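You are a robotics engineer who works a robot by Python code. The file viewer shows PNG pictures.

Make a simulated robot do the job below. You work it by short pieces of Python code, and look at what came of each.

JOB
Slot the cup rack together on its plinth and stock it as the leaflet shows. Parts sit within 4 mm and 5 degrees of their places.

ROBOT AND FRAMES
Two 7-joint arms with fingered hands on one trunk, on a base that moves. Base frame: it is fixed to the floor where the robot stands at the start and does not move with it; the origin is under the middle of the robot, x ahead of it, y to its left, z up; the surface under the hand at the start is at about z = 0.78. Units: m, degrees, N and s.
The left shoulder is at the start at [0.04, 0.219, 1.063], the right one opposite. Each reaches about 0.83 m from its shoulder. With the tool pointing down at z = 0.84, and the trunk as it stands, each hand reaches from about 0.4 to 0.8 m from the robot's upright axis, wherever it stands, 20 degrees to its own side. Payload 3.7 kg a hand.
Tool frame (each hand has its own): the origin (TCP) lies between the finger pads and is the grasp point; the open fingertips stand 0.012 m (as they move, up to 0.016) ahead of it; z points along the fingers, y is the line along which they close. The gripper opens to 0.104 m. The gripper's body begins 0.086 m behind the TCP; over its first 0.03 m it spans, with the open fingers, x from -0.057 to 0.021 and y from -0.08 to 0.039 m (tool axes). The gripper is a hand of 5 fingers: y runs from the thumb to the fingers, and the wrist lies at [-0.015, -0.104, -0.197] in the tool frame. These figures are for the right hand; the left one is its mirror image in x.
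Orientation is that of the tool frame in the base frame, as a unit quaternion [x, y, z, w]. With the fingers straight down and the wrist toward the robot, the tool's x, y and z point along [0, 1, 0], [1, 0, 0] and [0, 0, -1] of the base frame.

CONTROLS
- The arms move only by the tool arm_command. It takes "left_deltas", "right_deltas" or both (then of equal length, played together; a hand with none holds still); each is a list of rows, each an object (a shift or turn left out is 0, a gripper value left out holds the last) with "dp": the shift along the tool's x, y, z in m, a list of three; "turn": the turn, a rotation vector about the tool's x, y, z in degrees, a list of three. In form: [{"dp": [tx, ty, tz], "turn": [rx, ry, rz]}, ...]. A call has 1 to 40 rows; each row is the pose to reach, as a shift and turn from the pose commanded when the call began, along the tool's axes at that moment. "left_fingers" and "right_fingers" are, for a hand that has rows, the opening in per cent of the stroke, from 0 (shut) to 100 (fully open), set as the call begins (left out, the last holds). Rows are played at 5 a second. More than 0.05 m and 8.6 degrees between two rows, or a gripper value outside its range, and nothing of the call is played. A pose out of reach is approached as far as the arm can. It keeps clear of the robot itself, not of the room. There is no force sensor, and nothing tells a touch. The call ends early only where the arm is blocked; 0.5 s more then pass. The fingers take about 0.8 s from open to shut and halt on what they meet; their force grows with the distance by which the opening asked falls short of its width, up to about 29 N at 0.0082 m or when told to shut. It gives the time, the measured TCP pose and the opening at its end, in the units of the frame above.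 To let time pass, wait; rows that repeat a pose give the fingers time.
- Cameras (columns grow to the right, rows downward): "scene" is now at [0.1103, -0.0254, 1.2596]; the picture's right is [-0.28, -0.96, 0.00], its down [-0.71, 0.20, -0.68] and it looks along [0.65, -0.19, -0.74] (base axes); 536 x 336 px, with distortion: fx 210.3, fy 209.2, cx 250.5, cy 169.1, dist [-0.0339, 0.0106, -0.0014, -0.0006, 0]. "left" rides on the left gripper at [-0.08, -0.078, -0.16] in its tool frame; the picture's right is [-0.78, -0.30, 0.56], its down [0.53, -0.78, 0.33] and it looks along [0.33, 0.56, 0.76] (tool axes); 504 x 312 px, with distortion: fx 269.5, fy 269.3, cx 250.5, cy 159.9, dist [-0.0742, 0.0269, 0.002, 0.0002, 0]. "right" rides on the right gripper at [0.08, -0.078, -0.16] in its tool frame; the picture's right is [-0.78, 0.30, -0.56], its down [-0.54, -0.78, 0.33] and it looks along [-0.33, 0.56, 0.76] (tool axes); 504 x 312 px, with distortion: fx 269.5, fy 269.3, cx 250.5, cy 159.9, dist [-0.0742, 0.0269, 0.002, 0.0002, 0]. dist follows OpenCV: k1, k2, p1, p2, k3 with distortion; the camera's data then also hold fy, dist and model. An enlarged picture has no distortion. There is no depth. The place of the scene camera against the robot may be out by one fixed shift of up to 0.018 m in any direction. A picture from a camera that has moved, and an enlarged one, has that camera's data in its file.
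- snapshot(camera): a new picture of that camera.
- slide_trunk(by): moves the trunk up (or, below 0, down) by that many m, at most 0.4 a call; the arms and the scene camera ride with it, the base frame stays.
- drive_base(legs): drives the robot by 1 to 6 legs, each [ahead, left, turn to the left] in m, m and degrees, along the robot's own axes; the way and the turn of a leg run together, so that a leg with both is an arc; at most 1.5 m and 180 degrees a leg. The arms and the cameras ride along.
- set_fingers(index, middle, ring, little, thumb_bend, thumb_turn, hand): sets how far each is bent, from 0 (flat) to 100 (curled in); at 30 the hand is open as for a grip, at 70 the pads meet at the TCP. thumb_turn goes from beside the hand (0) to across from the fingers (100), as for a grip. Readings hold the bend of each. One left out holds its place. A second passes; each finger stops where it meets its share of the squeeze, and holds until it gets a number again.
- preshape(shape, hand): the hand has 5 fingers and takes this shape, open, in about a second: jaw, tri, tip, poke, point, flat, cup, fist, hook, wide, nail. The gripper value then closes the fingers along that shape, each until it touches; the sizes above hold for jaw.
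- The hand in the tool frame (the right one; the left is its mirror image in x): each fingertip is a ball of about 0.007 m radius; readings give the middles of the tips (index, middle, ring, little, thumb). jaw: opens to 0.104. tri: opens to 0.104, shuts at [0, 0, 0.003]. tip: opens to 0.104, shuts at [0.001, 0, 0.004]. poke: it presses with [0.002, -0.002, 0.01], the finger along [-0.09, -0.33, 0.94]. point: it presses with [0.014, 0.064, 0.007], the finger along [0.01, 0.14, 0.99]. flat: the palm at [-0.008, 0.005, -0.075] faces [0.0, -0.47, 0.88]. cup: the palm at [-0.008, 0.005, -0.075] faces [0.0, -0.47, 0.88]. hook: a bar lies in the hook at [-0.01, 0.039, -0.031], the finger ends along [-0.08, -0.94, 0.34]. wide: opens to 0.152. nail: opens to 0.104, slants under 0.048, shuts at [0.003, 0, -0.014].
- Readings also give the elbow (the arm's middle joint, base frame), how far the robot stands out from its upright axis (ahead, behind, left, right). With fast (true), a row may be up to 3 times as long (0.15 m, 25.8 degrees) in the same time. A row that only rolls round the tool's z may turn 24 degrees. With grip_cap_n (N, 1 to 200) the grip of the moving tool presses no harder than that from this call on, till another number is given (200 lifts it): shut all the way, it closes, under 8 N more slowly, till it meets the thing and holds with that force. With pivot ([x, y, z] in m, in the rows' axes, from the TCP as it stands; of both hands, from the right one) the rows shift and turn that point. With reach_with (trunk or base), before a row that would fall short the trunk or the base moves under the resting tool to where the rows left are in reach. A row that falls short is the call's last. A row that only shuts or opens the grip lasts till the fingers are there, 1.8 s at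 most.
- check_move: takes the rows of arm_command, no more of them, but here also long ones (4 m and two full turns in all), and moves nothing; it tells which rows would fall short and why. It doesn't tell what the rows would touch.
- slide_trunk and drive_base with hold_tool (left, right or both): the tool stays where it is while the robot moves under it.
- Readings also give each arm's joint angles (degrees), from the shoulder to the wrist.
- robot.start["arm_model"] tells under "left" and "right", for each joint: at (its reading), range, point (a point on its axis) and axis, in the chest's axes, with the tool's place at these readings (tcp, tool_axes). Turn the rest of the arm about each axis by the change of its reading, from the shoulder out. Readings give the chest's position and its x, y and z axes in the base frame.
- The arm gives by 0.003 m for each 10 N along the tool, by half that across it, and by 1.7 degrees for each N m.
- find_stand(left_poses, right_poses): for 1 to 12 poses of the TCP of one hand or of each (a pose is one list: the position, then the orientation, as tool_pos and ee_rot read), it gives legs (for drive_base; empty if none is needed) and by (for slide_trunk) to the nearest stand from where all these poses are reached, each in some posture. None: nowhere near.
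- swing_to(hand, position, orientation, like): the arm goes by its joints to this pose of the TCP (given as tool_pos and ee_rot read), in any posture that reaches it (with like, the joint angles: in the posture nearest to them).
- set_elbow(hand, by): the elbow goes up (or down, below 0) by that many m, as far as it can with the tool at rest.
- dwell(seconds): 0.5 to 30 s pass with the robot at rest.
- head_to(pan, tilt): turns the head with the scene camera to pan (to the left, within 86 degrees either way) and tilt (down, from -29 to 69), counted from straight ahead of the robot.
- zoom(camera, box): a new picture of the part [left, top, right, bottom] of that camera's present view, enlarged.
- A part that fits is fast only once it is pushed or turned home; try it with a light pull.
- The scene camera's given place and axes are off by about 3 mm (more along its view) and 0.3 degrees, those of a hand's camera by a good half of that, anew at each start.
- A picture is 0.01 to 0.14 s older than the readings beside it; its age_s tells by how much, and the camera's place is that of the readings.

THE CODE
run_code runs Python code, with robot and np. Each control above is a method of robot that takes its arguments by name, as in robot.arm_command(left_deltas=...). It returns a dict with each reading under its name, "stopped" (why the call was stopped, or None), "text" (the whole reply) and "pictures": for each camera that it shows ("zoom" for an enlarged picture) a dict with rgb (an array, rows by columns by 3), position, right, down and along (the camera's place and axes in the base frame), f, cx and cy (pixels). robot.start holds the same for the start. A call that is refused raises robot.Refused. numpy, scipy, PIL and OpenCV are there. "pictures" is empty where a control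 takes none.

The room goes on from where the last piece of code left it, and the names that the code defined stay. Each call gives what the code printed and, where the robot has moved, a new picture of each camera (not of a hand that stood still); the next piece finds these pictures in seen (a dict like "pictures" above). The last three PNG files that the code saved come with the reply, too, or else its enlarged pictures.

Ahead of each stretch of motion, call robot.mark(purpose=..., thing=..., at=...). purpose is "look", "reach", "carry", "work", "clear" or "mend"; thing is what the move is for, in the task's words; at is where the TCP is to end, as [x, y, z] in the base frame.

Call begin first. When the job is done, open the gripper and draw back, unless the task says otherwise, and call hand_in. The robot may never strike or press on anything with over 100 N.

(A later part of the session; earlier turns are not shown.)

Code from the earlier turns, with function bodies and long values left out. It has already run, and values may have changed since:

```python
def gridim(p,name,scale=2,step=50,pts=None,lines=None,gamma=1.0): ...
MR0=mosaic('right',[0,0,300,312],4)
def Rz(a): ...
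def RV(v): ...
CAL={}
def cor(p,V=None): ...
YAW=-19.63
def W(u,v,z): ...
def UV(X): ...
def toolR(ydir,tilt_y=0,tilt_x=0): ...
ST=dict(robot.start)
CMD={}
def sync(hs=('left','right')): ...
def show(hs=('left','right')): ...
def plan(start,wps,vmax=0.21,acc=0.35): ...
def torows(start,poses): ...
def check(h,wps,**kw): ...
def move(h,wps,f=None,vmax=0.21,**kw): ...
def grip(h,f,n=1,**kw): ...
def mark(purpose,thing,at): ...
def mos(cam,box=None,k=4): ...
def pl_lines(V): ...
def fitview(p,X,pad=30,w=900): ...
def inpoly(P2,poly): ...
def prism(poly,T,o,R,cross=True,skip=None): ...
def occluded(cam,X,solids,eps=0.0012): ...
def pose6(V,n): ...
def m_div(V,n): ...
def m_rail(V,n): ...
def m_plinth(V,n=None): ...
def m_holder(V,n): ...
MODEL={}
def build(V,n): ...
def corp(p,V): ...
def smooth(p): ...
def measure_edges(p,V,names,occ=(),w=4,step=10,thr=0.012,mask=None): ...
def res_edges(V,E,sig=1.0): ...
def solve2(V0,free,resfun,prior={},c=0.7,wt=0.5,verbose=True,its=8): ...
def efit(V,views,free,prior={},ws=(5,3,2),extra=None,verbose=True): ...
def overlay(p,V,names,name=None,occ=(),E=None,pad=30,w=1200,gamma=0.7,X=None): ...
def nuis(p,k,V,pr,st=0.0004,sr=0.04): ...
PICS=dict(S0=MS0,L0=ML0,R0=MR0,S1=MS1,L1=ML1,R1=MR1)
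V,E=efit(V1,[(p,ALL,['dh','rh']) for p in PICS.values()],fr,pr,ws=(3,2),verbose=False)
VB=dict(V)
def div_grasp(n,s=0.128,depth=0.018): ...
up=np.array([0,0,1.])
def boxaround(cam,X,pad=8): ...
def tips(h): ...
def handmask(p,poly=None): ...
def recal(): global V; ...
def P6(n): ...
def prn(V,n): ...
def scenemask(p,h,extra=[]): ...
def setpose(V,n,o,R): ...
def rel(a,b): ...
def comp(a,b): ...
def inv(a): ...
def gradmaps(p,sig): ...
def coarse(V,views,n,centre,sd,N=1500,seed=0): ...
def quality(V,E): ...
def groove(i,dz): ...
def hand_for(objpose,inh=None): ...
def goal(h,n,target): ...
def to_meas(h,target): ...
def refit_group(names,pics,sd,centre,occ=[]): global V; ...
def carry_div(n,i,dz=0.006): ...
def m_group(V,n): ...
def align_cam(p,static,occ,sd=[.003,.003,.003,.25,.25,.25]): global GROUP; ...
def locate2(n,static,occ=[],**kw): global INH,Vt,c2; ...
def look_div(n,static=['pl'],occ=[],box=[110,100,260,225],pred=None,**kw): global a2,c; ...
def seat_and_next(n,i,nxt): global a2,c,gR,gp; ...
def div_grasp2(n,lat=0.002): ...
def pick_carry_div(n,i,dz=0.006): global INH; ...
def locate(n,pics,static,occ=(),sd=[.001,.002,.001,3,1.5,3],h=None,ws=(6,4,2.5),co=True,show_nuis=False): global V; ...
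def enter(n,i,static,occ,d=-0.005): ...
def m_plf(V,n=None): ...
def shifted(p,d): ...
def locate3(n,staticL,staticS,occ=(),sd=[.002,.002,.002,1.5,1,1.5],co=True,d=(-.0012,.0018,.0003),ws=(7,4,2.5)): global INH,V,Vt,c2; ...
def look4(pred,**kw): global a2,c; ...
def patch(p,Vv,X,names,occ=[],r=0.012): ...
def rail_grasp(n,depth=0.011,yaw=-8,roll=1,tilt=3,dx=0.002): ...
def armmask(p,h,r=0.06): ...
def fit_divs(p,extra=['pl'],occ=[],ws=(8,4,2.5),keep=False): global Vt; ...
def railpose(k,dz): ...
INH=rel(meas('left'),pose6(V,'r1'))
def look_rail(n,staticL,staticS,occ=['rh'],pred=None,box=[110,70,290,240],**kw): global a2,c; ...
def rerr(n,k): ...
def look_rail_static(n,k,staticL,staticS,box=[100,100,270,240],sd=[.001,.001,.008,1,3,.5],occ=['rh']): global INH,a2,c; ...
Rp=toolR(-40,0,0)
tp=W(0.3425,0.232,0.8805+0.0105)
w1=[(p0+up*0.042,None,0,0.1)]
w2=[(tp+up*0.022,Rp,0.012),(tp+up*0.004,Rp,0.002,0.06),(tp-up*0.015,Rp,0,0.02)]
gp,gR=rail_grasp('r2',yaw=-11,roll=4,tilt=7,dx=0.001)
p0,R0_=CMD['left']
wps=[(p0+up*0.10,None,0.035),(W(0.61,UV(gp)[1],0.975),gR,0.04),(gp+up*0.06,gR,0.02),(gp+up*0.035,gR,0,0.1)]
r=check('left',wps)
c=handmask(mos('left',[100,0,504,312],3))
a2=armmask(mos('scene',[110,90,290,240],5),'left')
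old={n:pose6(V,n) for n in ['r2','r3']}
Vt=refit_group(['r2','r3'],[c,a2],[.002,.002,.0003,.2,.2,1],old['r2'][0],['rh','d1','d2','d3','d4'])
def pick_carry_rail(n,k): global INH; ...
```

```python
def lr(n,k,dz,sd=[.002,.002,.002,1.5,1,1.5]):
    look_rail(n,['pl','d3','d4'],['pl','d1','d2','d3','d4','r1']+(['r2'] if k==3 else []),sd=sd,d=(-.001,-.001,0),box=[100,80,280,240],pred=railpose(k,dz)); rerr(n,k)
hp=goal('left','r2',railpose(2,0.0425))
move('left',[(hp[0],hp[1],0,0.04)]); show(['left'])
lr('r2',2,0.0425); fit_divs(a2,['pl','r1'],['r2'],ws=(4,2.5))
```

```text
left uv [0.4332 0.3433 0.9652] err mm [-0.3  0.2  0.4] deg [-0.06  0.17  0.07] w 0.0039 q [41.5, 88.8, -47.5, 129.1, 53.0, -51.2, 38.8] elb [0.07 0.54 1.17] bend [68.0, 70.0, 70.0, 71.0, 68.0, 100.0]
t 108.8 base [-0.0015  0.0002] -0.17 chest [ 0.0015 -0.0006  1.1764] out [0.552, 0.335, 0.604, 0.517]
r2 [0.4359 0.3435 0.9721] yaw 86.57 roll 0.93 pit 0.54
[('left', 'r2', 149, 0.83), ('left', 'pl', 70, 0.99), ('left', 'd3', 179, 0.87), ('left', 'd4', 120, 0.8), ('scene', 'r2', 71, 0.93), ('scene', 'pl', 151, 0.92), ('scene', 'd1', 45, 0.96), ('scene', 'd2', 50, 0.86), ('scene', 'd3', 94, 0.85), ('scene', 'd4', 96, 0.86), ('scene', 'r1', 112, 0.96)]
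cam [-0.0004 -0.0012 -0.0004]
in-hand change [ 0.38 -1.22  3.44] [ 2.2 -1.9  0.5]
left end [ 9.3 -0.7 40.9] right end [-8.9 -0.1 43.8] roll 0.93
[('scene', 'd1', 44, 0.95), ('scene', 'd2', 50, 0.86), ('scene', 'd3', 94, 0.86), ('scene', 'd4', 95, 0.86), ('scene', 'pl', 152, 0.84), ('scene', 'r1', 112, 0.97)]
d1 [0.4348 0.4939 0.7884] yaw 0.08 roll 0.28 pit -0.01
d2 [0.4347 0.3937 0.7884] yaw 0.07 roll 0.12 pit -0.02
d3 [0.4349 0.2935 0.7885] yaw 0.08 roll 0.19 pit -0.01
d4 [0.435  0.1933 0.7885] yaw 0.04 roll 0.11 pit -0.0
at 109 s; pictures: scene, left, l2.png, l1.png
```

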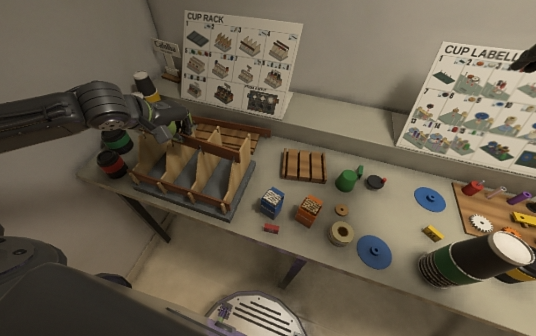

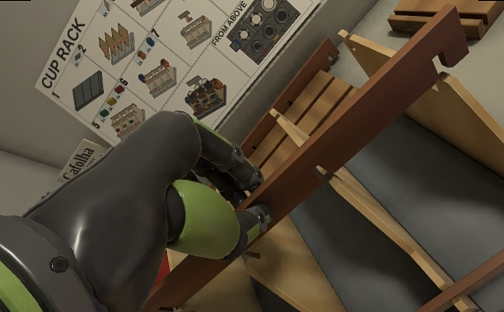

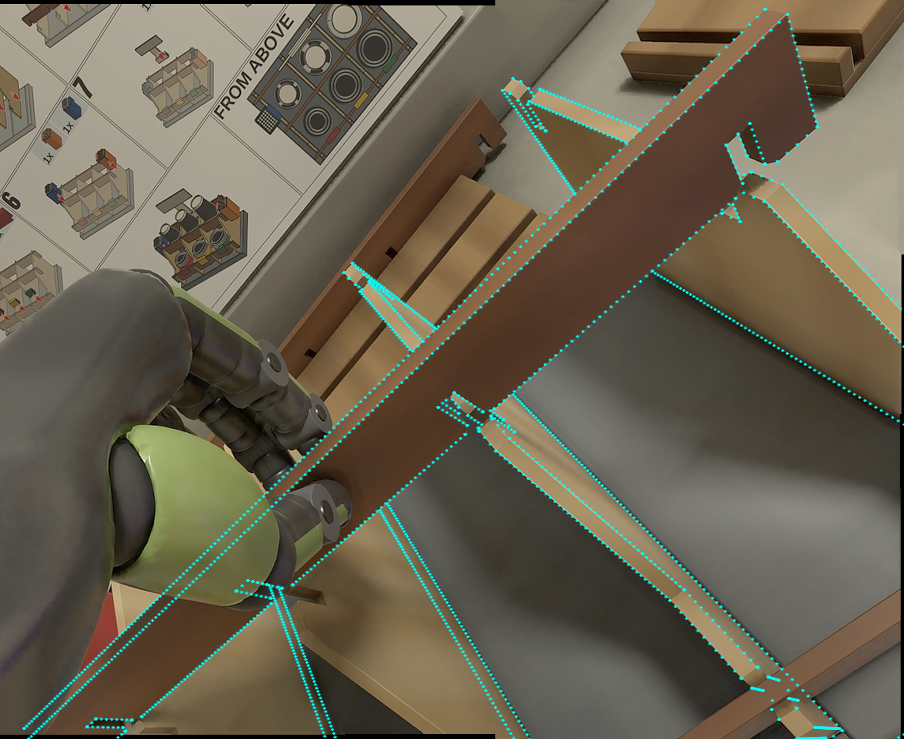

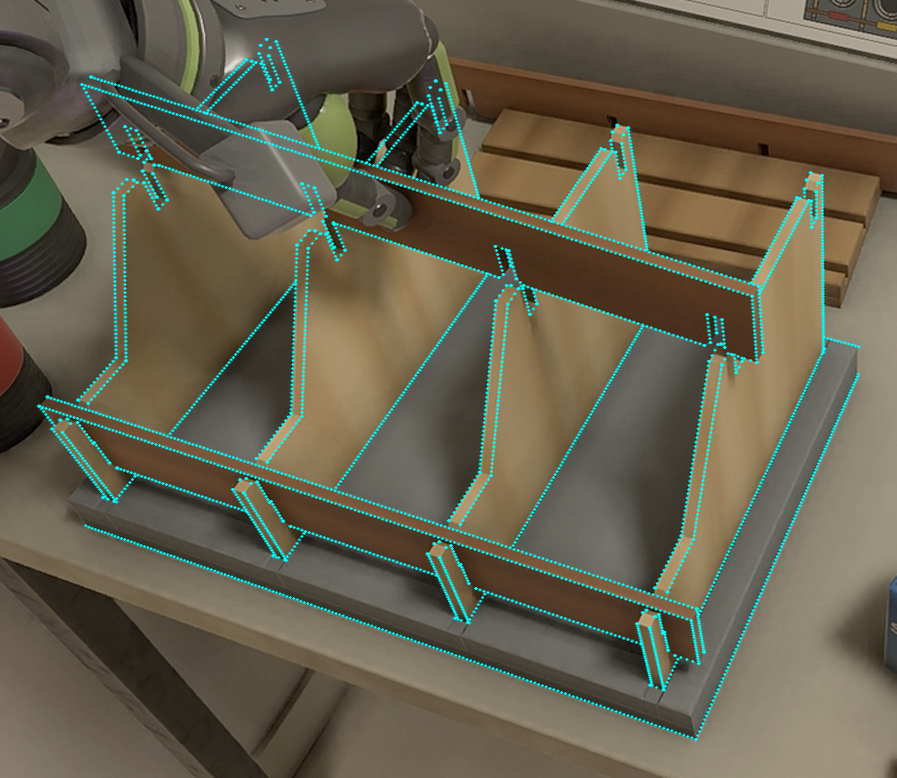

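```python
hp=goal('left','r2',railpose(2,0.0425))
move('left',[(hp[0],hp[1],0,0.02)]); show(['left'])
lr('r2',2,0.0425)
```

```text
left uv [0.4327 0.3431 0.9642] err mm [-0.1  0.  -0.7] deg [ 0.12 -0.05  0.05] w 0.0041 q [41.1, 87.9, -47.6, 131.0, 47.3, -54.6, 45.1] elb [0.07 0.54 1.17] bend [68.0, 70.0, 70.0, 71.0, 68.0, 100.0]
t 110.4 base [-0.0015  0.0002] -0.17 chest [ 0.0015 -0.0007  1.1764] out [0.552, 0.335, 0.604, 0.517]
r2 [0.435  0.3431 0.9715] yaw 90.04 roll -0.19 pit 0.38
[('left', 'r2', 149, 0.85), ('left', 'pl', 69, 0.99), ('left', 'd3', 170, 0.88), ('left', 'd4', 121, 0.85), ('scene', 'r2', 69, 0.96), ('scene', 'pl', 153, 0.93), ('scene', 'd1', 46, 0.96), ('scene', 'd2', 49, 0.86), ('scene', 'd3', 93, 0.87), ('scene', 'd4', 97, 0.86), ('scene', 'r1', 109, 0.99)]
cam [-0.0005 -0.0008 -0.0006]
in-hand change [-0.06 -0.56 -0.1 ] [-0.2 -0.1 -0.4]
left end [ 0.2 -0.8 40.7] right end [ 0.1 -0.7 42.8] roll -0.19
at 110 s; pictures: scene, left, l2.png, l1.png
```

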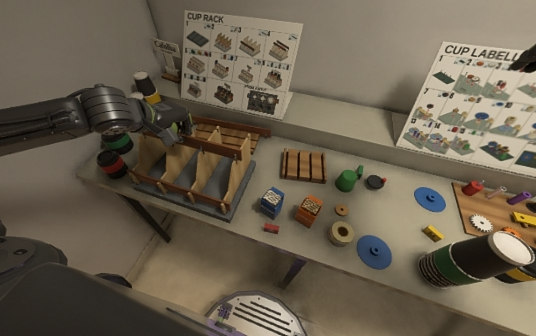

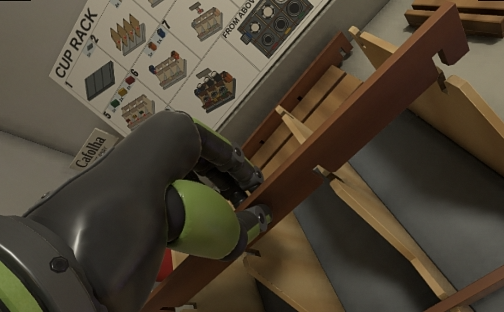

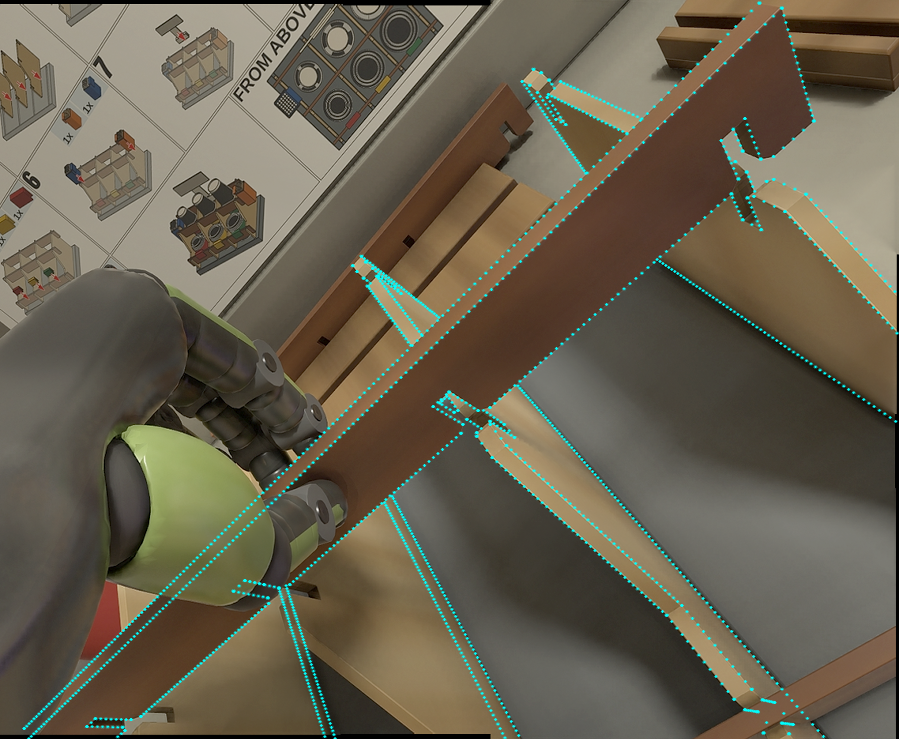

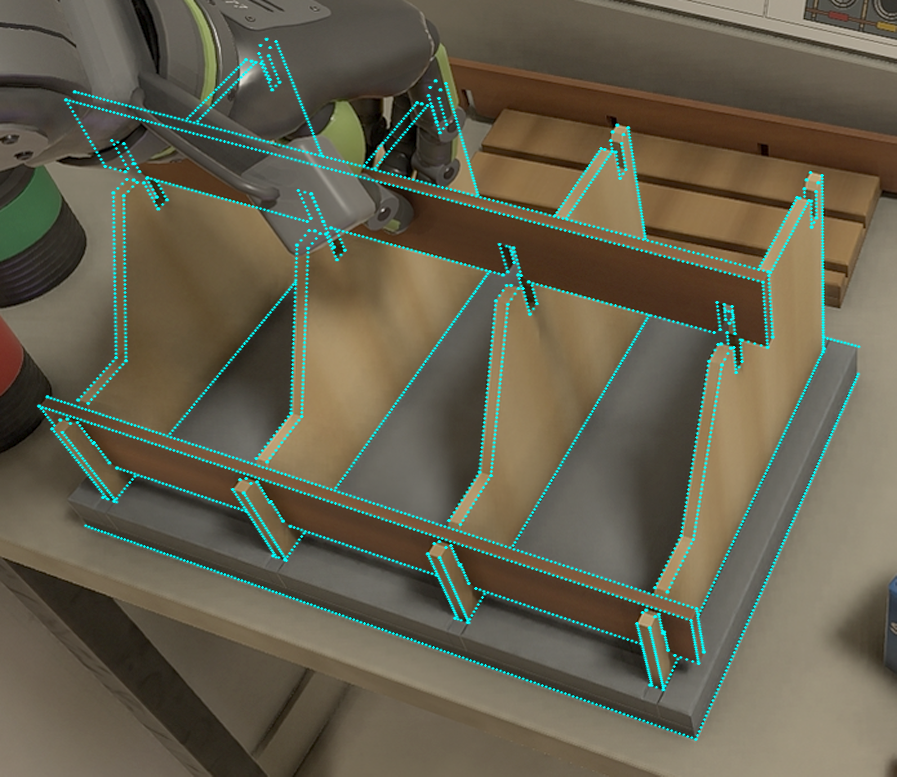

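```python
def rp(k,dz,pit=0,dv=0):
    o,R=railpose(k,dz); return o+W(0,dv,0),R@RV([0,pit,0])
h1=goal('left','r2',rp(2,0.039,-0.2,-0.0002)); hp=goal('left','r2',rp(2,0.028,-0.3,-0.0002))
mark('work','rail',hp[0]); move('left',[(h1[0],h1[1],0.001,0.015),(hp[0],hp[1],0,0.02)]); show(['left'])
lr('r2',2,0.029,sd=[.001,.001,.002,1.5,1,1])
```

```text
left uv [0.4318 0.3444 0.9497] err mm [-0.9  0.9 -1.5] deg [-0.1  -0.03  0.02] w 0.0048 q [39.5, 87.3, -48.9, 130.6, 44.2, -53.7, 46.4] elb [0.07 0.54 1.16] bend [69.0, 70.0, 70.0, 71.0, 68.0, 100.0]
t 111.8 base [-0.0015  0.0002] -0.17 chest [ 0.0015 -0.0007  1.1764] out [0.552, 0.335, 0.604, 0.517]
r2 [0.4342 0.3438 0.9571] yaw 90.15 roll -0.63 pit -0.19
[('left', 'r2', 137, 0.93), ('left', 'pl', 66, 0.97), ('left', 'd3', 179, 0.91), ('left', 'd4', 133, 0.87), ('scene', 'r2', 66, 0.94), ('scene', 'pl', 147, 0.97), ('scene', 'd1', 41, 0.9), ('scene', 'd2', 44, 0.89), ('scene', 'd3', 97, 0.92), ('scene', 'd4', 97, 0.87), ('scene', 'r1', 109, 0.99)]
cam [-0.0005 -0.0014 -0.0002]
in-hand change [-0.61  0.22 -0.17] [-0.6  0.2 -0.2]
left end [-0.6  0.3 27.9] right end [-0.1  0.3 26.9] roll -0.63
at 112 s; pictures: scene, left, l2.png, l1.png
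```

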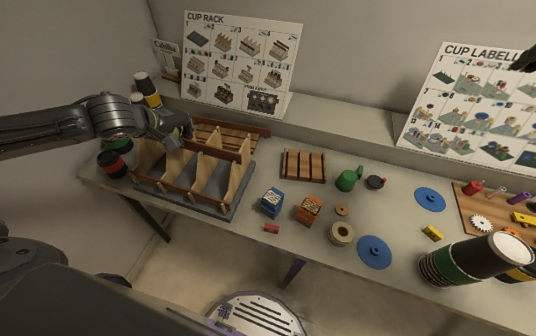

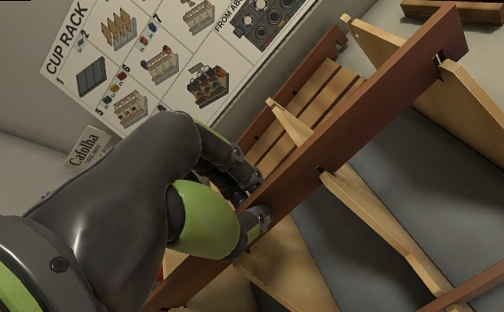

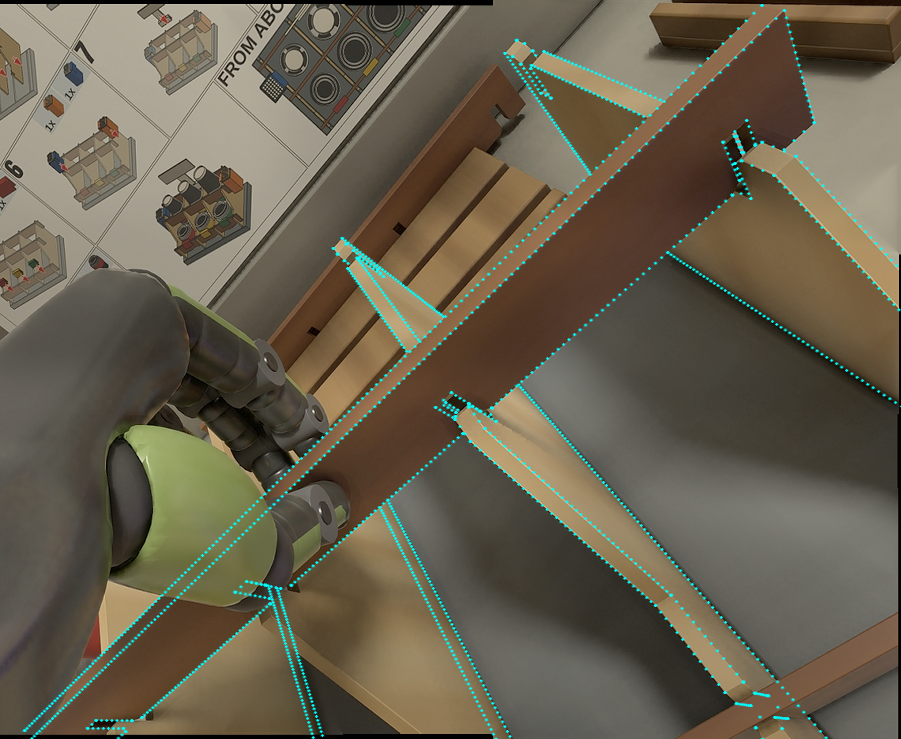

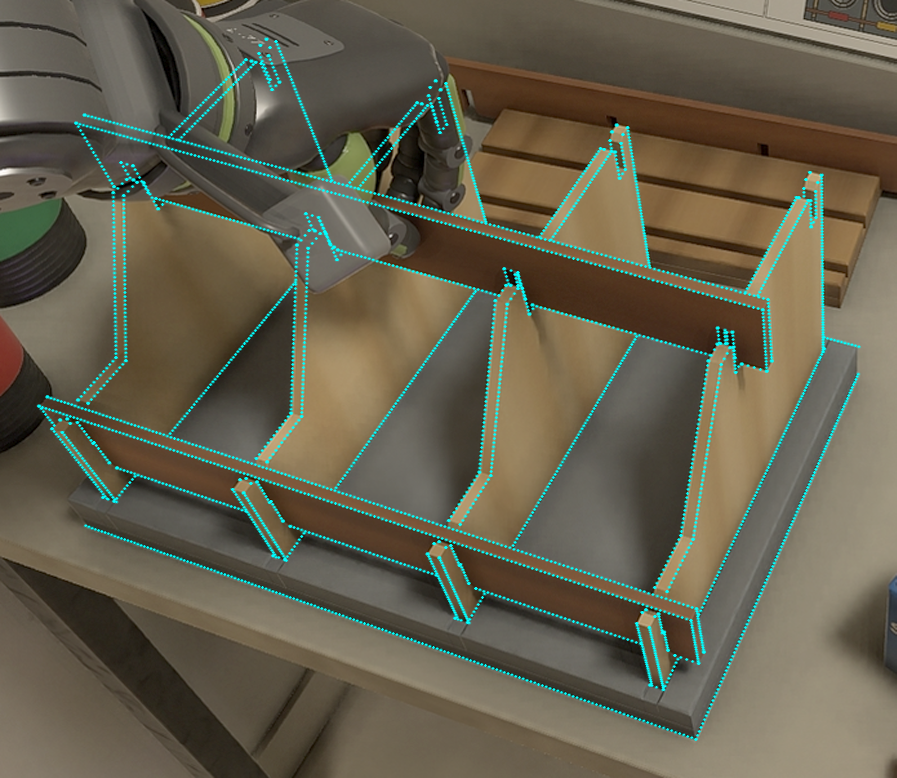

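```python
hp=goal('left','r2',rp(2,0.014)); mark('work','rail',hp[0]); move('left',[(hp[0],hp[1],0,0.025)]); show(['left'])
lr('r2',2,0.015,sd=[.001,.001,.003,2,1,.5])
if abs(V['r2pit'])<1.0:
    hp=goal('left','r2',rp(2,0.0005)); mark('work','rail',hp[0]); move('left',[(hp[0],hp[1],0,0.025)]); show(['left'])
    lr('r2',2,0.002,sd=[.001,.001,.003,2,1,.5])
```

```text
left uv [0.4331 0.3451 0.9369] err mm [-0.3  1.8 -0.9] deg [-0.12 -0.19  0.12] w 0.0046 q [38.3, 86.5, -49.8, 129.6, 42.6, -52.6, 46.9] elb [0.07 0.53 1.16] bend [69.0, 70.0, 70.0, 71.0, 68.0, 100.0]
t 113.1 base [-0.0015  0.0002] -0.17 chest [ 0.0014 -0.0007  1.1764] out [0.552, 0.335, 0.604, 0.517]
r2 [0.4345 0.3446 0.9449] yaw 90.04 roll -0.58 pit -0.14
[('left', 'r2', 115, 0.95), ('left', 'pl', 60, 0.97), ('left', 'd3', 189, 0.91), ('left', 'd4', 139, 0.88), ('scene', 'r2', 56, 1.0), ('scene', 'pl', 142, 0.98), ('scene', 'd1', 38, 0.95), ('scene', 'd2', 42, 0.88), ('scene', 'd3', 100, 0.93), ('scene', 'd4', 100, 0.85), ('scene', 'r1', 105, 0.99)]
cam [-0.0004 -0.0005 -0.    ]
in-hand change [-0.4   0.2   0.09] [ 0.1 -1.  -0.7]
left end [-0.   1.1 15.5] right end [-0.1  1.1 14.8] roll -0.58
left uv [0.4339 0.3439 0.9212] err mm [ 0.1  1.6 -2. ] deg [-0.27 -0.22  0.05] w 0.0047 q [36.9, 85.3, -50.7, 128.6, 40.6, -51.8, 47.7] elb [0.07 0.53 1.15] bend [69.0, 70.0, 70.0, 71.0, 68.0, 100.0]
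t 114.1 base [-0.0015  0.0002] -0.17 chest [ 0.0014 -0.0007  1.1764] out [0.552, 0.335, 0.603, 0.517]
r2 [0.4354 0.3435 0.9298] yaw 89.98 roll -0.2 pit 0.1
[('left', 'r2', 113, 0.88), ('left', 'pl', 56, 0.96), ('left', 'd3', 202, 0.91), ('left', 'd4', 141, 0.87), ('scene', 'r2', 54, 1.0), ('scene', 'pl', 142, 0.96), ('scene', 'd1', 35, 0.94), ('scene', 'd2', 36, 0.92), ('scene', 'd3', 106, 0.88), ('scene', 'd4', 104, 0.88), ('scene', 'r1', 108, 0.99)]
cam [-0.0006 -0.0019 -0.0003]
in-hand change [-0.17  0.08  0.  ] [ 0.1  0.1 -0.6]
left end [ 0.8 -0.2 -0.2] right end [ 0.3 -0.2  0.3] roll -0.2
at 114 s; pictures: scene, left, l2.png, l1.png
```

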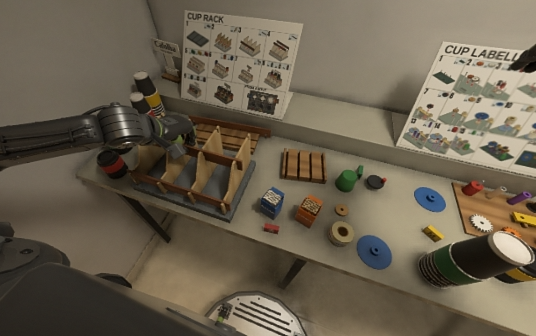

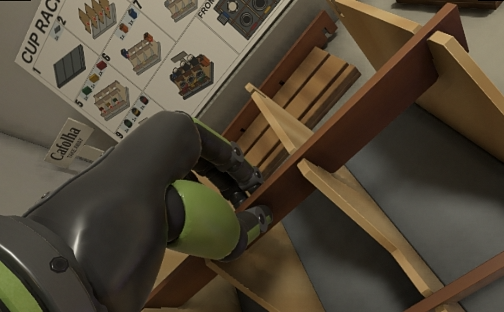

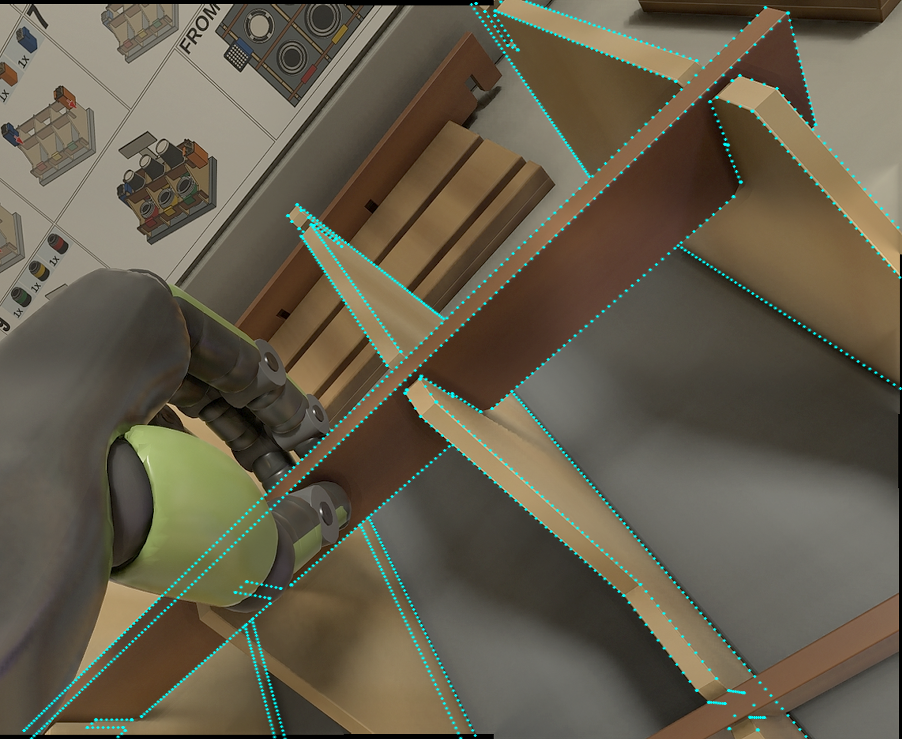

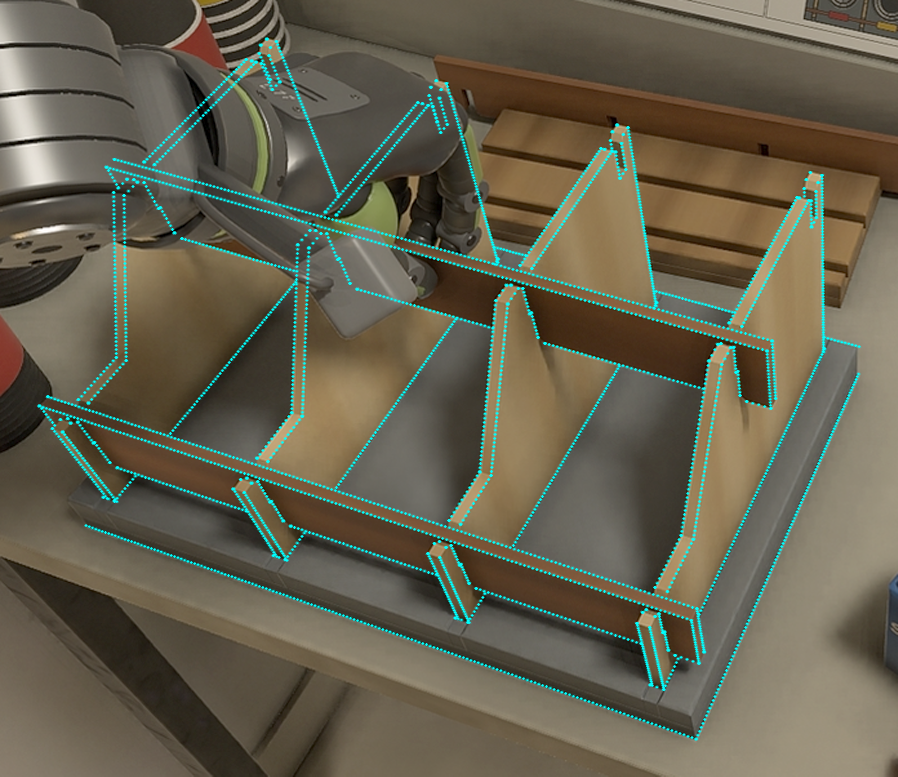

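```python
setpose(V,'r2',*railpose(2,0))
def m_shelf(V,n=None):
    f=lambda v,z: W(V['shu']+V['shk']*v,v,z)
    return dict(A=np.array([f(.62,V['tz']),f(.10,V['tz']),f(-.08,V['tz']),f(.62,V['shz1']),f(.12,V['shz1']),f(-.1,V['shz1'])]),B=np.array([f(.52,V['tz']),f(.085,V['tz']),f(-.3,V['tz']),f(.565,V['shz1']),f(.09,V['shz1']),f(-.26,V['shz1'])]),solid=[])
MODEL['shelf']=m_shelf
Vs=dict(VB); Vs.update({k:V[k] for k in CAL}); Vs.update(shu=0.717,shk=0.,shz1=0.86,tz=0.779)
Vs,E=efit(Vs,[(p,['shelf'],['d1','d2','d3','d4','r1','r2','r3']) for p in PICS.values()],['shu','shk','shz1','tz'],{'tz':(0.7793,0.0007)},ws=(8,4,2.5)); print(quality(Vs,E))
overlay(MR0,Vs,['shelf'],'l0.png',['d1','d2','d3','d4'],w=800)
print('r3 centre',UV(pose6(V,'r3')[0]))
```

```text
n 318 med 0.3 shu=0.7164(0.0003) shk=-0.0013(0.0004) shz1=0.8575(0.0003) tz=0.7788(0.0003)
[('scene', 'shelf', 81, 0.9), ('left', 'shelf', 24, 0.62), ('right', 'shelf', 39, 0.59), ('scene', 'shelf', 69, 0.91), ('left', 'shelf', 8, 0.38), ('right', 'shelf', 63, 1.0), ('left', 'shelf', 34, 0.91)]
r3 centre [0.6816 0.332  0.8258]
at 114 s; pictures: l0.png
```

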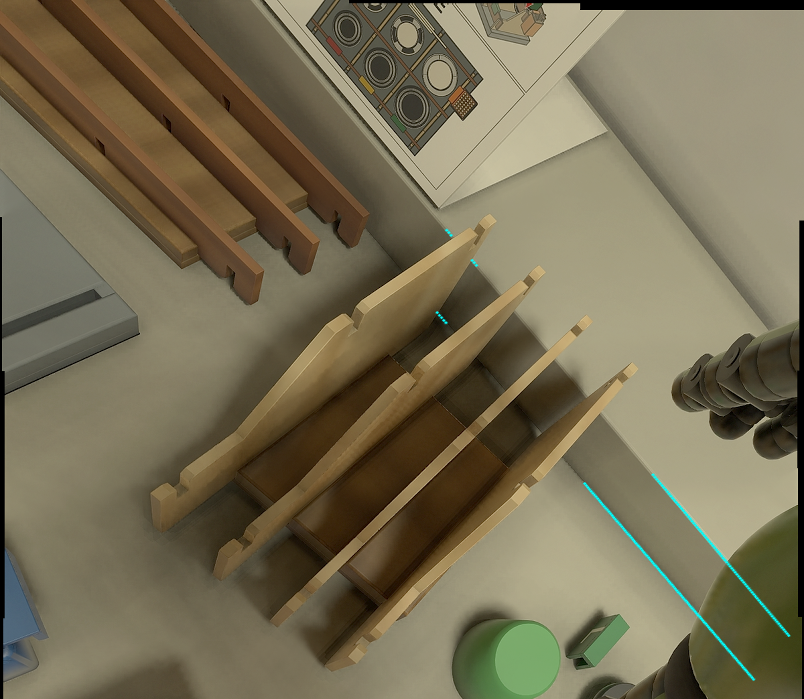

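```python
p0,R0_=CMD['left']; mark('clear','rail',p0+up*0.04); grip('left',20)
move('left',[(p0+up*0.03,None,0,0.12)])
sync(['left']); p0,R0_=CMD['left']
Rpull=toolR(2,2,0); hv=W(0.637,0.328,0.848)
wps=[(p0+up*0.035,None,0.02),(W(0.60,0.328,0.98),Rpull,0.04),(W(0.63,0.328,0.88),Rpull,0.015),(hv,Rpull,0,0.07)]
r=check('left',wps); assert 'every row is in reach' in r['text']
mark('reach','rail',hv); move('left',wps,f=100); show(['left']); print([UV(t).round(4) for t in tips('left')])
c=handmask(mos('left',[100,0,504,312],3),[(-50,200),(100,135),(180,103),(255,130),(255,160),(200,185),(300,290),(300,330),(-50,330)]); a2=armmask(mos('scene',[150,80,290,200],6),'left')
old={n:pose6(V,n) for n in ['r3']}; Vt=refit_group(['r3'],[c,a2],[.002,.002,.0003,.2,.2,1],old['r3'][0],['rh','d1','d2','d3','d4','r2'])
overlay(c,Vt,['r3','d4'],'l2.png',['rh'],w=900); gridim(cor(a2),'l1.png',1,pts=tips('left'),gamma=0.6)
```

```text
12 every row is in reach
left fingertips at the last pose, as now bent (base frame): [[0.725, 0.085, 0.842], [0.73, 0.102, 0.842], [0.735, 0.117, 0.847], [0.742, 0.131, 0.86], [0.692, 0.102, 0.843]]
left uv [0.6365 0.3292 0.8466] err mm [-0.5  1.2 -1.4] deg [ 0.29  0.45 -0.02] w 0.1028 q [54.3, 41.6, -52.1, 71.2, 44.3, -59.6, 25.8] elb [0.25 0.42 1.04] bend [31.0, 30.0, 30.0, 34.0, 30.0, 97.0]
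t 119.2 base [-0.0015  0.0002] -0.17 chest [ 0.0021 -0.0002  1.1782] out [0.712, 0.332, 0.494, 0.519]
[array([0.6944, 0.3251, 0.843 ]), array([0.6951, 0.3421, 0.8427]), array([0.695 , 0.3594, 0.8471]), array([0.6893, 0.3726, 0.8647]), array([0.5775, 0.3271, 0.8449])]
[('left', 'r3', 75, 0.91), ('scene', 'r3', 44, 0.98)]
r3 [0.681  0.3316 0.8258] yaw 94.59 roll 0.07 pit -0.0
at 119 s; pictures: scene, left, l2.png, l1.png
```

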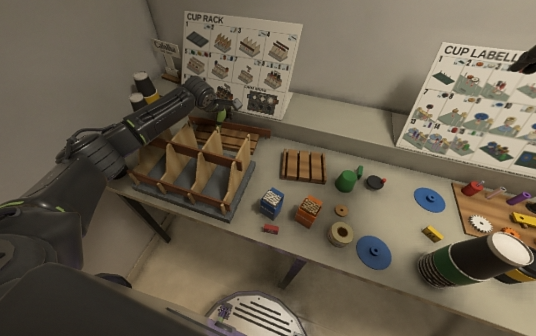

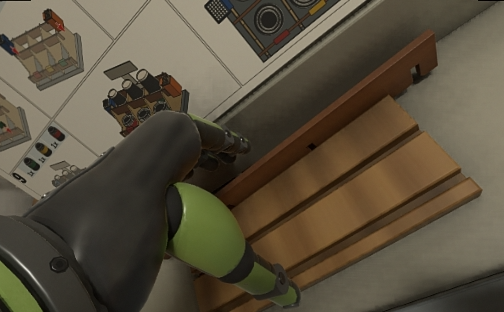

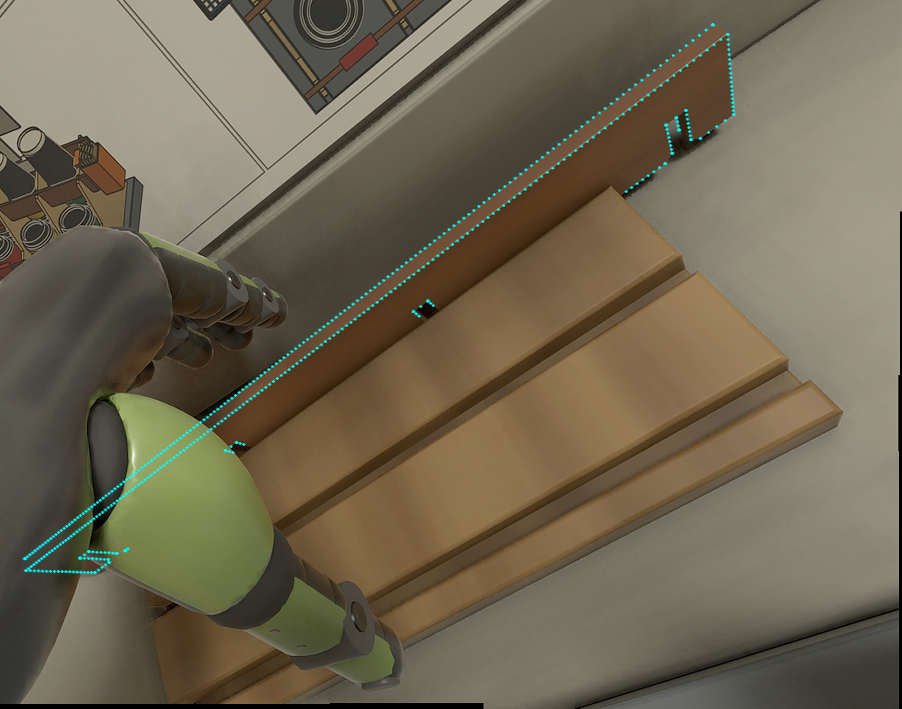

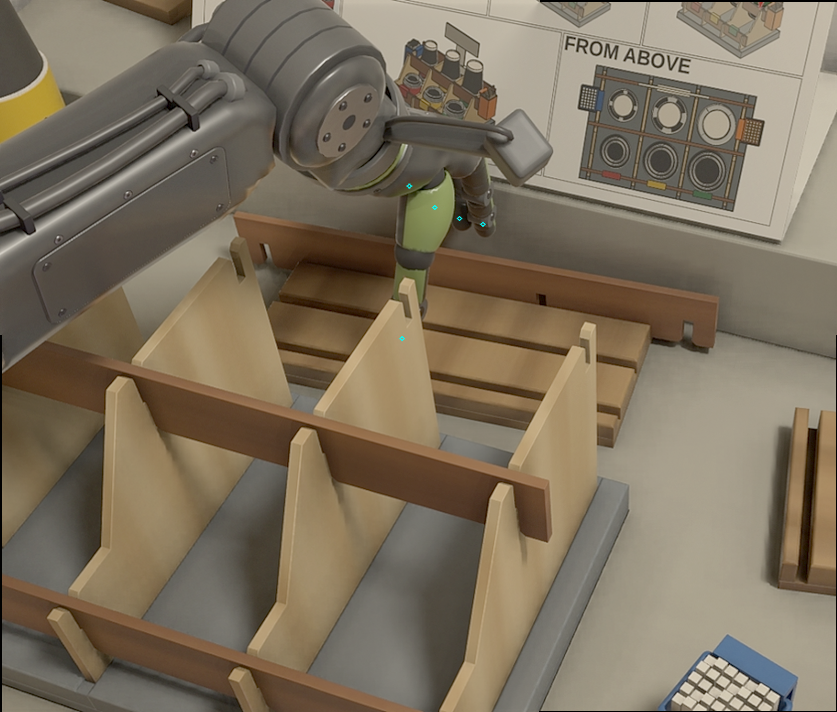

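```python
sync(['left'])
mark('work','rail',W(0.6125,0.328,0.817))
move('left',[(W(0.637,0.328,0.817),Rpull,0.003,0.05),(W(0.6125,0.328,0.817),Rpull,0,0.03)]); show(['left'])
o,R=pose6(V,'r3'); setpose(V,'r3',o+W(-0.02,0,0),R)
gp,gR=rail_grasp('r3',yaw=-9,roll=6,tilt=7,dx=0.001)
mark('reach','rail',gp+up*0.04)
move('left',[(W(0.617,0.328,0.822),Rpull,0.004,0.06),(W(0.619,0.328,0.852),Rpull,0,0.1)])
move('left',[(gp+up*0.038,gR,0,0.05)],f=20); show(['left'])
c=handmask(mos('left',[100,0,504,312],3)); a2=armmask(mos('scene',[150,80,290,200],6),'left')
old={n:pose6(V,n) for n in ['r3']}; Vt=refit_group(['r3'],[c,a2],[.004,.003,.0003,.2,.5,2],old['r3'][0],['d1','d2','d3','d4','r2'])
overlay(c,Vt,['r3','d4'],'l2.png',[],w=900); overlay(a2,Vt,['r3','d3','d4','pl'],'l1.png',['r2'],w=900);
```

```text
left uv [0.6114 0.3289 0.8168] err mm [-1.1  0.9 -0.2] deg [ 0.07 -0.08 -0.19] w 0.1034 q [49.3, 44.7, -53.3, 76.3, 42.2, -56.0, 30.6] elb [0.23 0.43 1.03] bend [30.0, 30.0, 30.0, 34.0, 30.0, 97.0]
t 121.2 base [-0.0015  0.0002] -0.17 chest [ 0.002  -0.0002  1.1778] out [0.687, 0.333, 0.507, 0.519]
left uv [0.6592 0.3316 0.8528] err mm [-0.2 -0.9 -0. ] deg [-0.31 -0.1  -0.02] w 0.0206 q [54.5, 41.6, -53.3, 69.9, 42.3, -51.4, 19.6] elb [0.25 0.42 1.04] bend [62.0, 62.0, 62.0, 62.0, 62.0, 100.0]
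t 124.2 base [-0.0015  0.0002] -0.17 chest [ 0.0022 -0.0003  1.1778] out [0.712, 0.333, 0.493, 0.519]
[('left', 'r3', 59, 0.47), ('scene', 'r3', 47, 0.49)]
r3 [0.6622 0.3312 0.8258] yaw 91.36 roll -1.42 pit -0.01
at 124 s; pictures: scene, left, l2.png, l1.png
```

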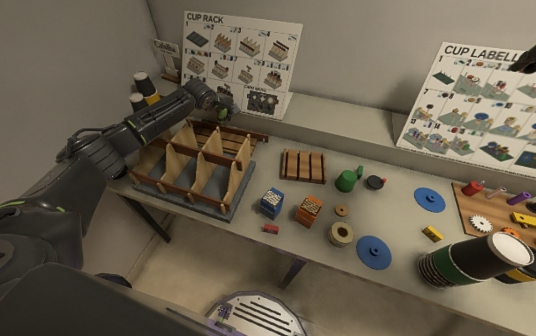

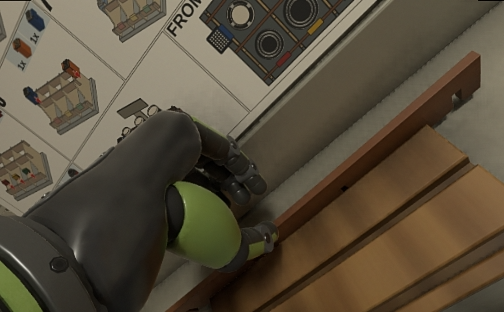

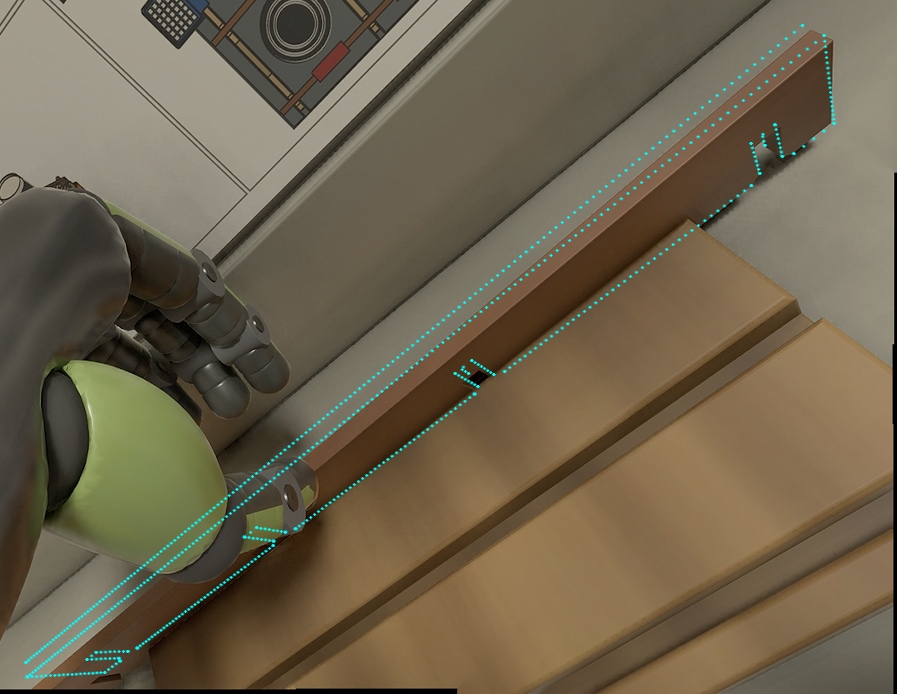

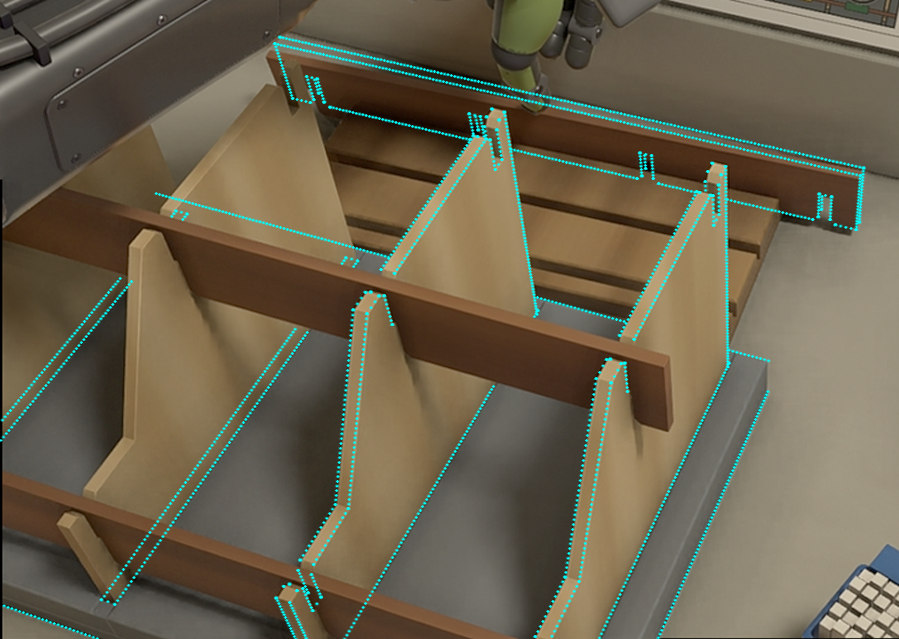

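```python
I=INH; locate3('r3',['pl'],['pl','d2','d3','d4','r2'],[],sd=[.003,.002,.002,1,6,2],d=(0,0,0)); INH=I
```

```text
r3 [0.6587 0.3318 0.8235] yaw 91.12 roll -7.1 pit 0.97
[('left', 'r3', 85, 0.56), ('scene', 'r3', 58, 0.47), ('scene', 'pl', 102, 0.93), ('scene', 'd2', 90, 0.83), ('scene', 'd3', 122, 0.92), ('scene', 'd4', 104, 0.82), ('scene', 'r2', 91, 0.99)]
cam [-0.0003 -0.0006 -0.0005]
in-hand change [-8.8   0.73  1.61] [-4.2 -6.3 37.2]
at 124 s; pictures: l2.png, l1.png
```

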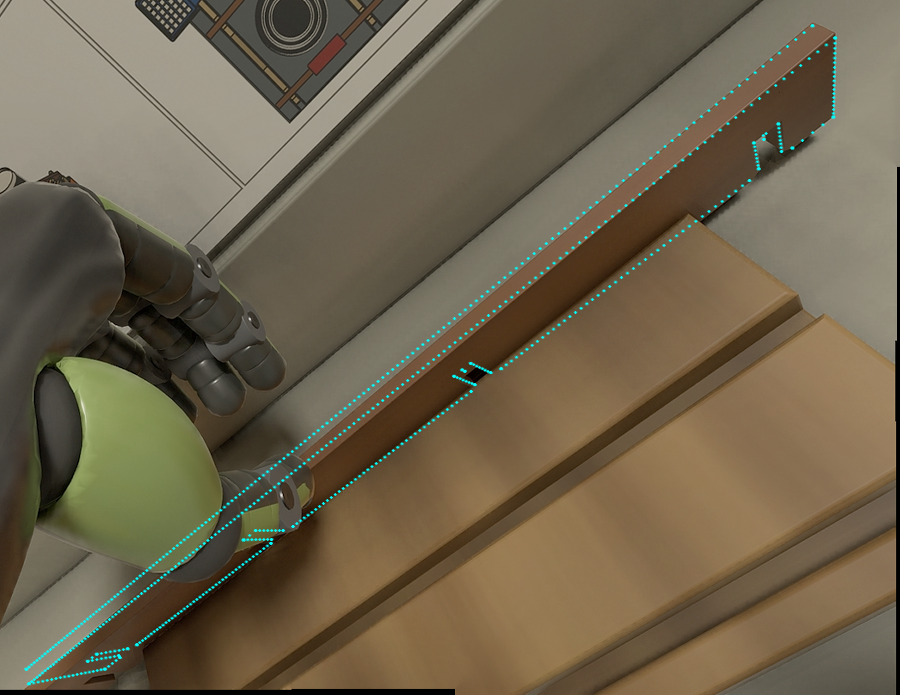

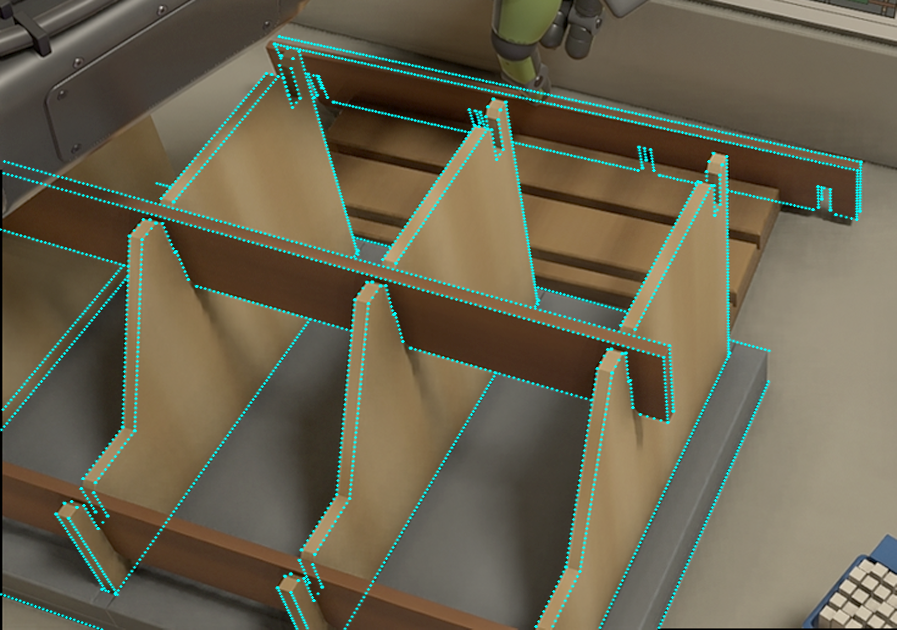

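```python
best=[]
for u in (0.652,0.655,0.658):
    for yw in (92,93,94,95):
        Vx=dict(V); setpose(Vx,'r3',W(u,0.331,0.8258),Rz(YAW+yw)); pr2={'r3z':(0.8258,0.0003),'r3pit':(0,0.05),'r3roll':(0,1)}
        f2=nuis(c,'t0',Vx,pr2,0.001,0.08)+nuis(a2,'t1',Vx,pr2,0.0004,0.04)+P6('r3')
        Vx,E=efit(Vx,[(c,['r3'],[]),(a2,['r3'],['d2','d3','d4'])],f2,pr2,ws=(8,5,2.5),verbose=False)
        best.append((sum(q[2]*q[3] for q in quality(Vx,E)),quality(Vx,E),Vx))
b=max(best,key=lambda t:t[0]); print(b[1]); setpose(V,'r3',*pose6(b[2],'r3')); prn(V,'r3')
overlay(c,b[2],['r3'],'l2.png',[],w=700);
```

```text
[('left', 'r3', 86, 0.76), ('scene', 'r3', 65, 0.86)]
r3 [0.6553 0.3308 0.8258] yaw 92.97 roll -5.29 pit -0.01
at 124 s; pictures: l2.png
```

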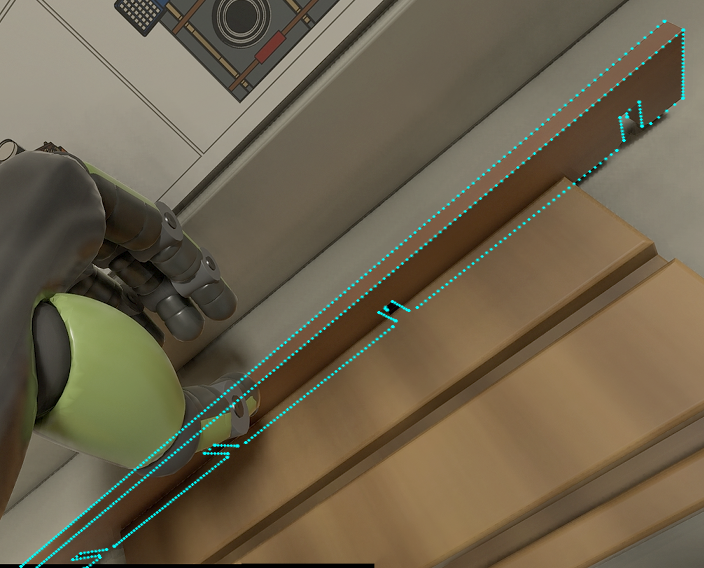

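```python
setpose(V,'r3',W(0.6572,0.3308,0.8258),Rz(YAW+92.97))
def pick_carry_rail(n,k):
    global INH
    gp,gR=rail_grasp(n,yaw=-10,roll=6,tilt=7,dx=0.002,depth=0.012); hp=to_meas('left',(gp,gR)); mark('reach','rail',gp)
    move('left',[(hp[0],hp[1],0,0.06)],f=14); show(['left'])
    grip('left',0); show(['left']); print(ST['left_fingertips'])
    INH=rel((gp,gR),pose6(V,n))
    p0,R0_=CMD['left']; a=UV(p0); hp=hand_for(railpose(k,0.058)); b=UV(hp[0])
    wps=[(W(a[0],a[1],0.87),None,0.02,0.1),(W(a[0]-0.02,a[1]+0.004,1.0),hp[1],0.035),(W(b[0],b[1],0.998),hp[1],0.018),(hp[0],hp[1],0,0.08)]
    r=robot.check_move(left_deltas=torows(CMD['left'],plan(CMD['left'],wps))); assert 'every row is in reach' in r['text'],r['text']
    mark('carry','rail',hp[0]); move('left',wps); show(['left'])
pick_carry_rail('r3',3)
look_rail('r3',['pl','d3','d4','r2'],['pl','d1','d2','d3','d4','r1','r2'],occ=[],sd=[.002,.002,.002,3,4,3],d=(-.001,-.001,0),box=[100,80,280,240]); rerr('r3',3)
```

```text
left uv [0.6552 0.3342 0.8142] err mm [-0.6  0.6  0.4] deg [-0.13 -0.18  0.08] w 0.0152 q [51.6, 40.4, -53.9, 66.0, 43.0, -45.4, 15.7] elb [0.24 0.41 1.03] bend [65.0, 65.0, 64.0, 64.0, 65.0, 100.0]
t 125.6 base [-0.0015  0.0002] -0.17 chest [ 0.0019 -0.0003  1.1778] out [0.708, 0.333, 0.488, 0.519]
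left uv [0.6553 0.334  0.8139] err mm [-0.6  0.4  0.1] deg [-0.07 -0.09  0.19] w 0.0004 q [51.6, 40.4, -53.9, 66.0, 43.0, -45.4, 15.8] elb [0.24 0.41 1.03] bend [68.0, 70.0, 71.0, 71.0, 70.0, 100.0]
t 126.7 base [-0.0015  0.0002] -0.17 chest [ 0.0021 -0.0002  1.1778] out [0.701, 0.333, 0.488, 0.519]
[[-0.006, 0.0084, 0.0041], [0.0104, 0.0066, 0.0043], [0.0288, 0.0042, 0.001], [0.042, 0.0053, -0.0122], [-0.0003, -0.0075, 0.0032]]
left uv [0.5261 0.3463 0.9749] err mm [-1.5  0.6 -0.9] deg [-0.22 -0.07  0.25] w 0.0 q [52.6, 68.7, -47.6, 109.1, 55.9, -63.8, 25.8] elb [0.15 0.51 1.11] bend [67.0, 70.0, 71.0, 71.0, 71.0, 100.0]
t 129.5 base [-0.0015  0.0002] -0.17 chest [ 0.0029 -0.      1.1778] out [0.572, 0.333, 0.584, 0.518]
r3 [0.5279 0.3416 0.9856] yaw 94.16 roll -4.32 pit -0.0
[('left', 'r3', 134, 0.88), ('left', 'pl', 51, 0.73), ('left', 'd3', 121, 0.93), ('left', 'd4', 76, 0.89), ('left', 'r2', 26, 0.85), ('scene', 'r3', 96, 0.96), ('scene', 'pl', 148, 0.96), ('scene', 'd1', 102, 0.89), ('scene', 'd2', 105, 0.93), ('scene', 'd3', 106, 0.88), ('scene', 'd4', 103, 0.86), ('scene', 'r1', 110, 0.99), ('scene', 'r2', 114, 0.98)]
cam [-0.0011 -0.0006 -0.0008]
in-hand change [-3.63  1.54 -4.17] [-2.8  0.7  1. ]
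left end [-8.9 -2.3 56. ] right end [12.5 -1.5 56. ] roll -4.32
at 130 s; pictures: scene, left, l2.png, l1.png
```

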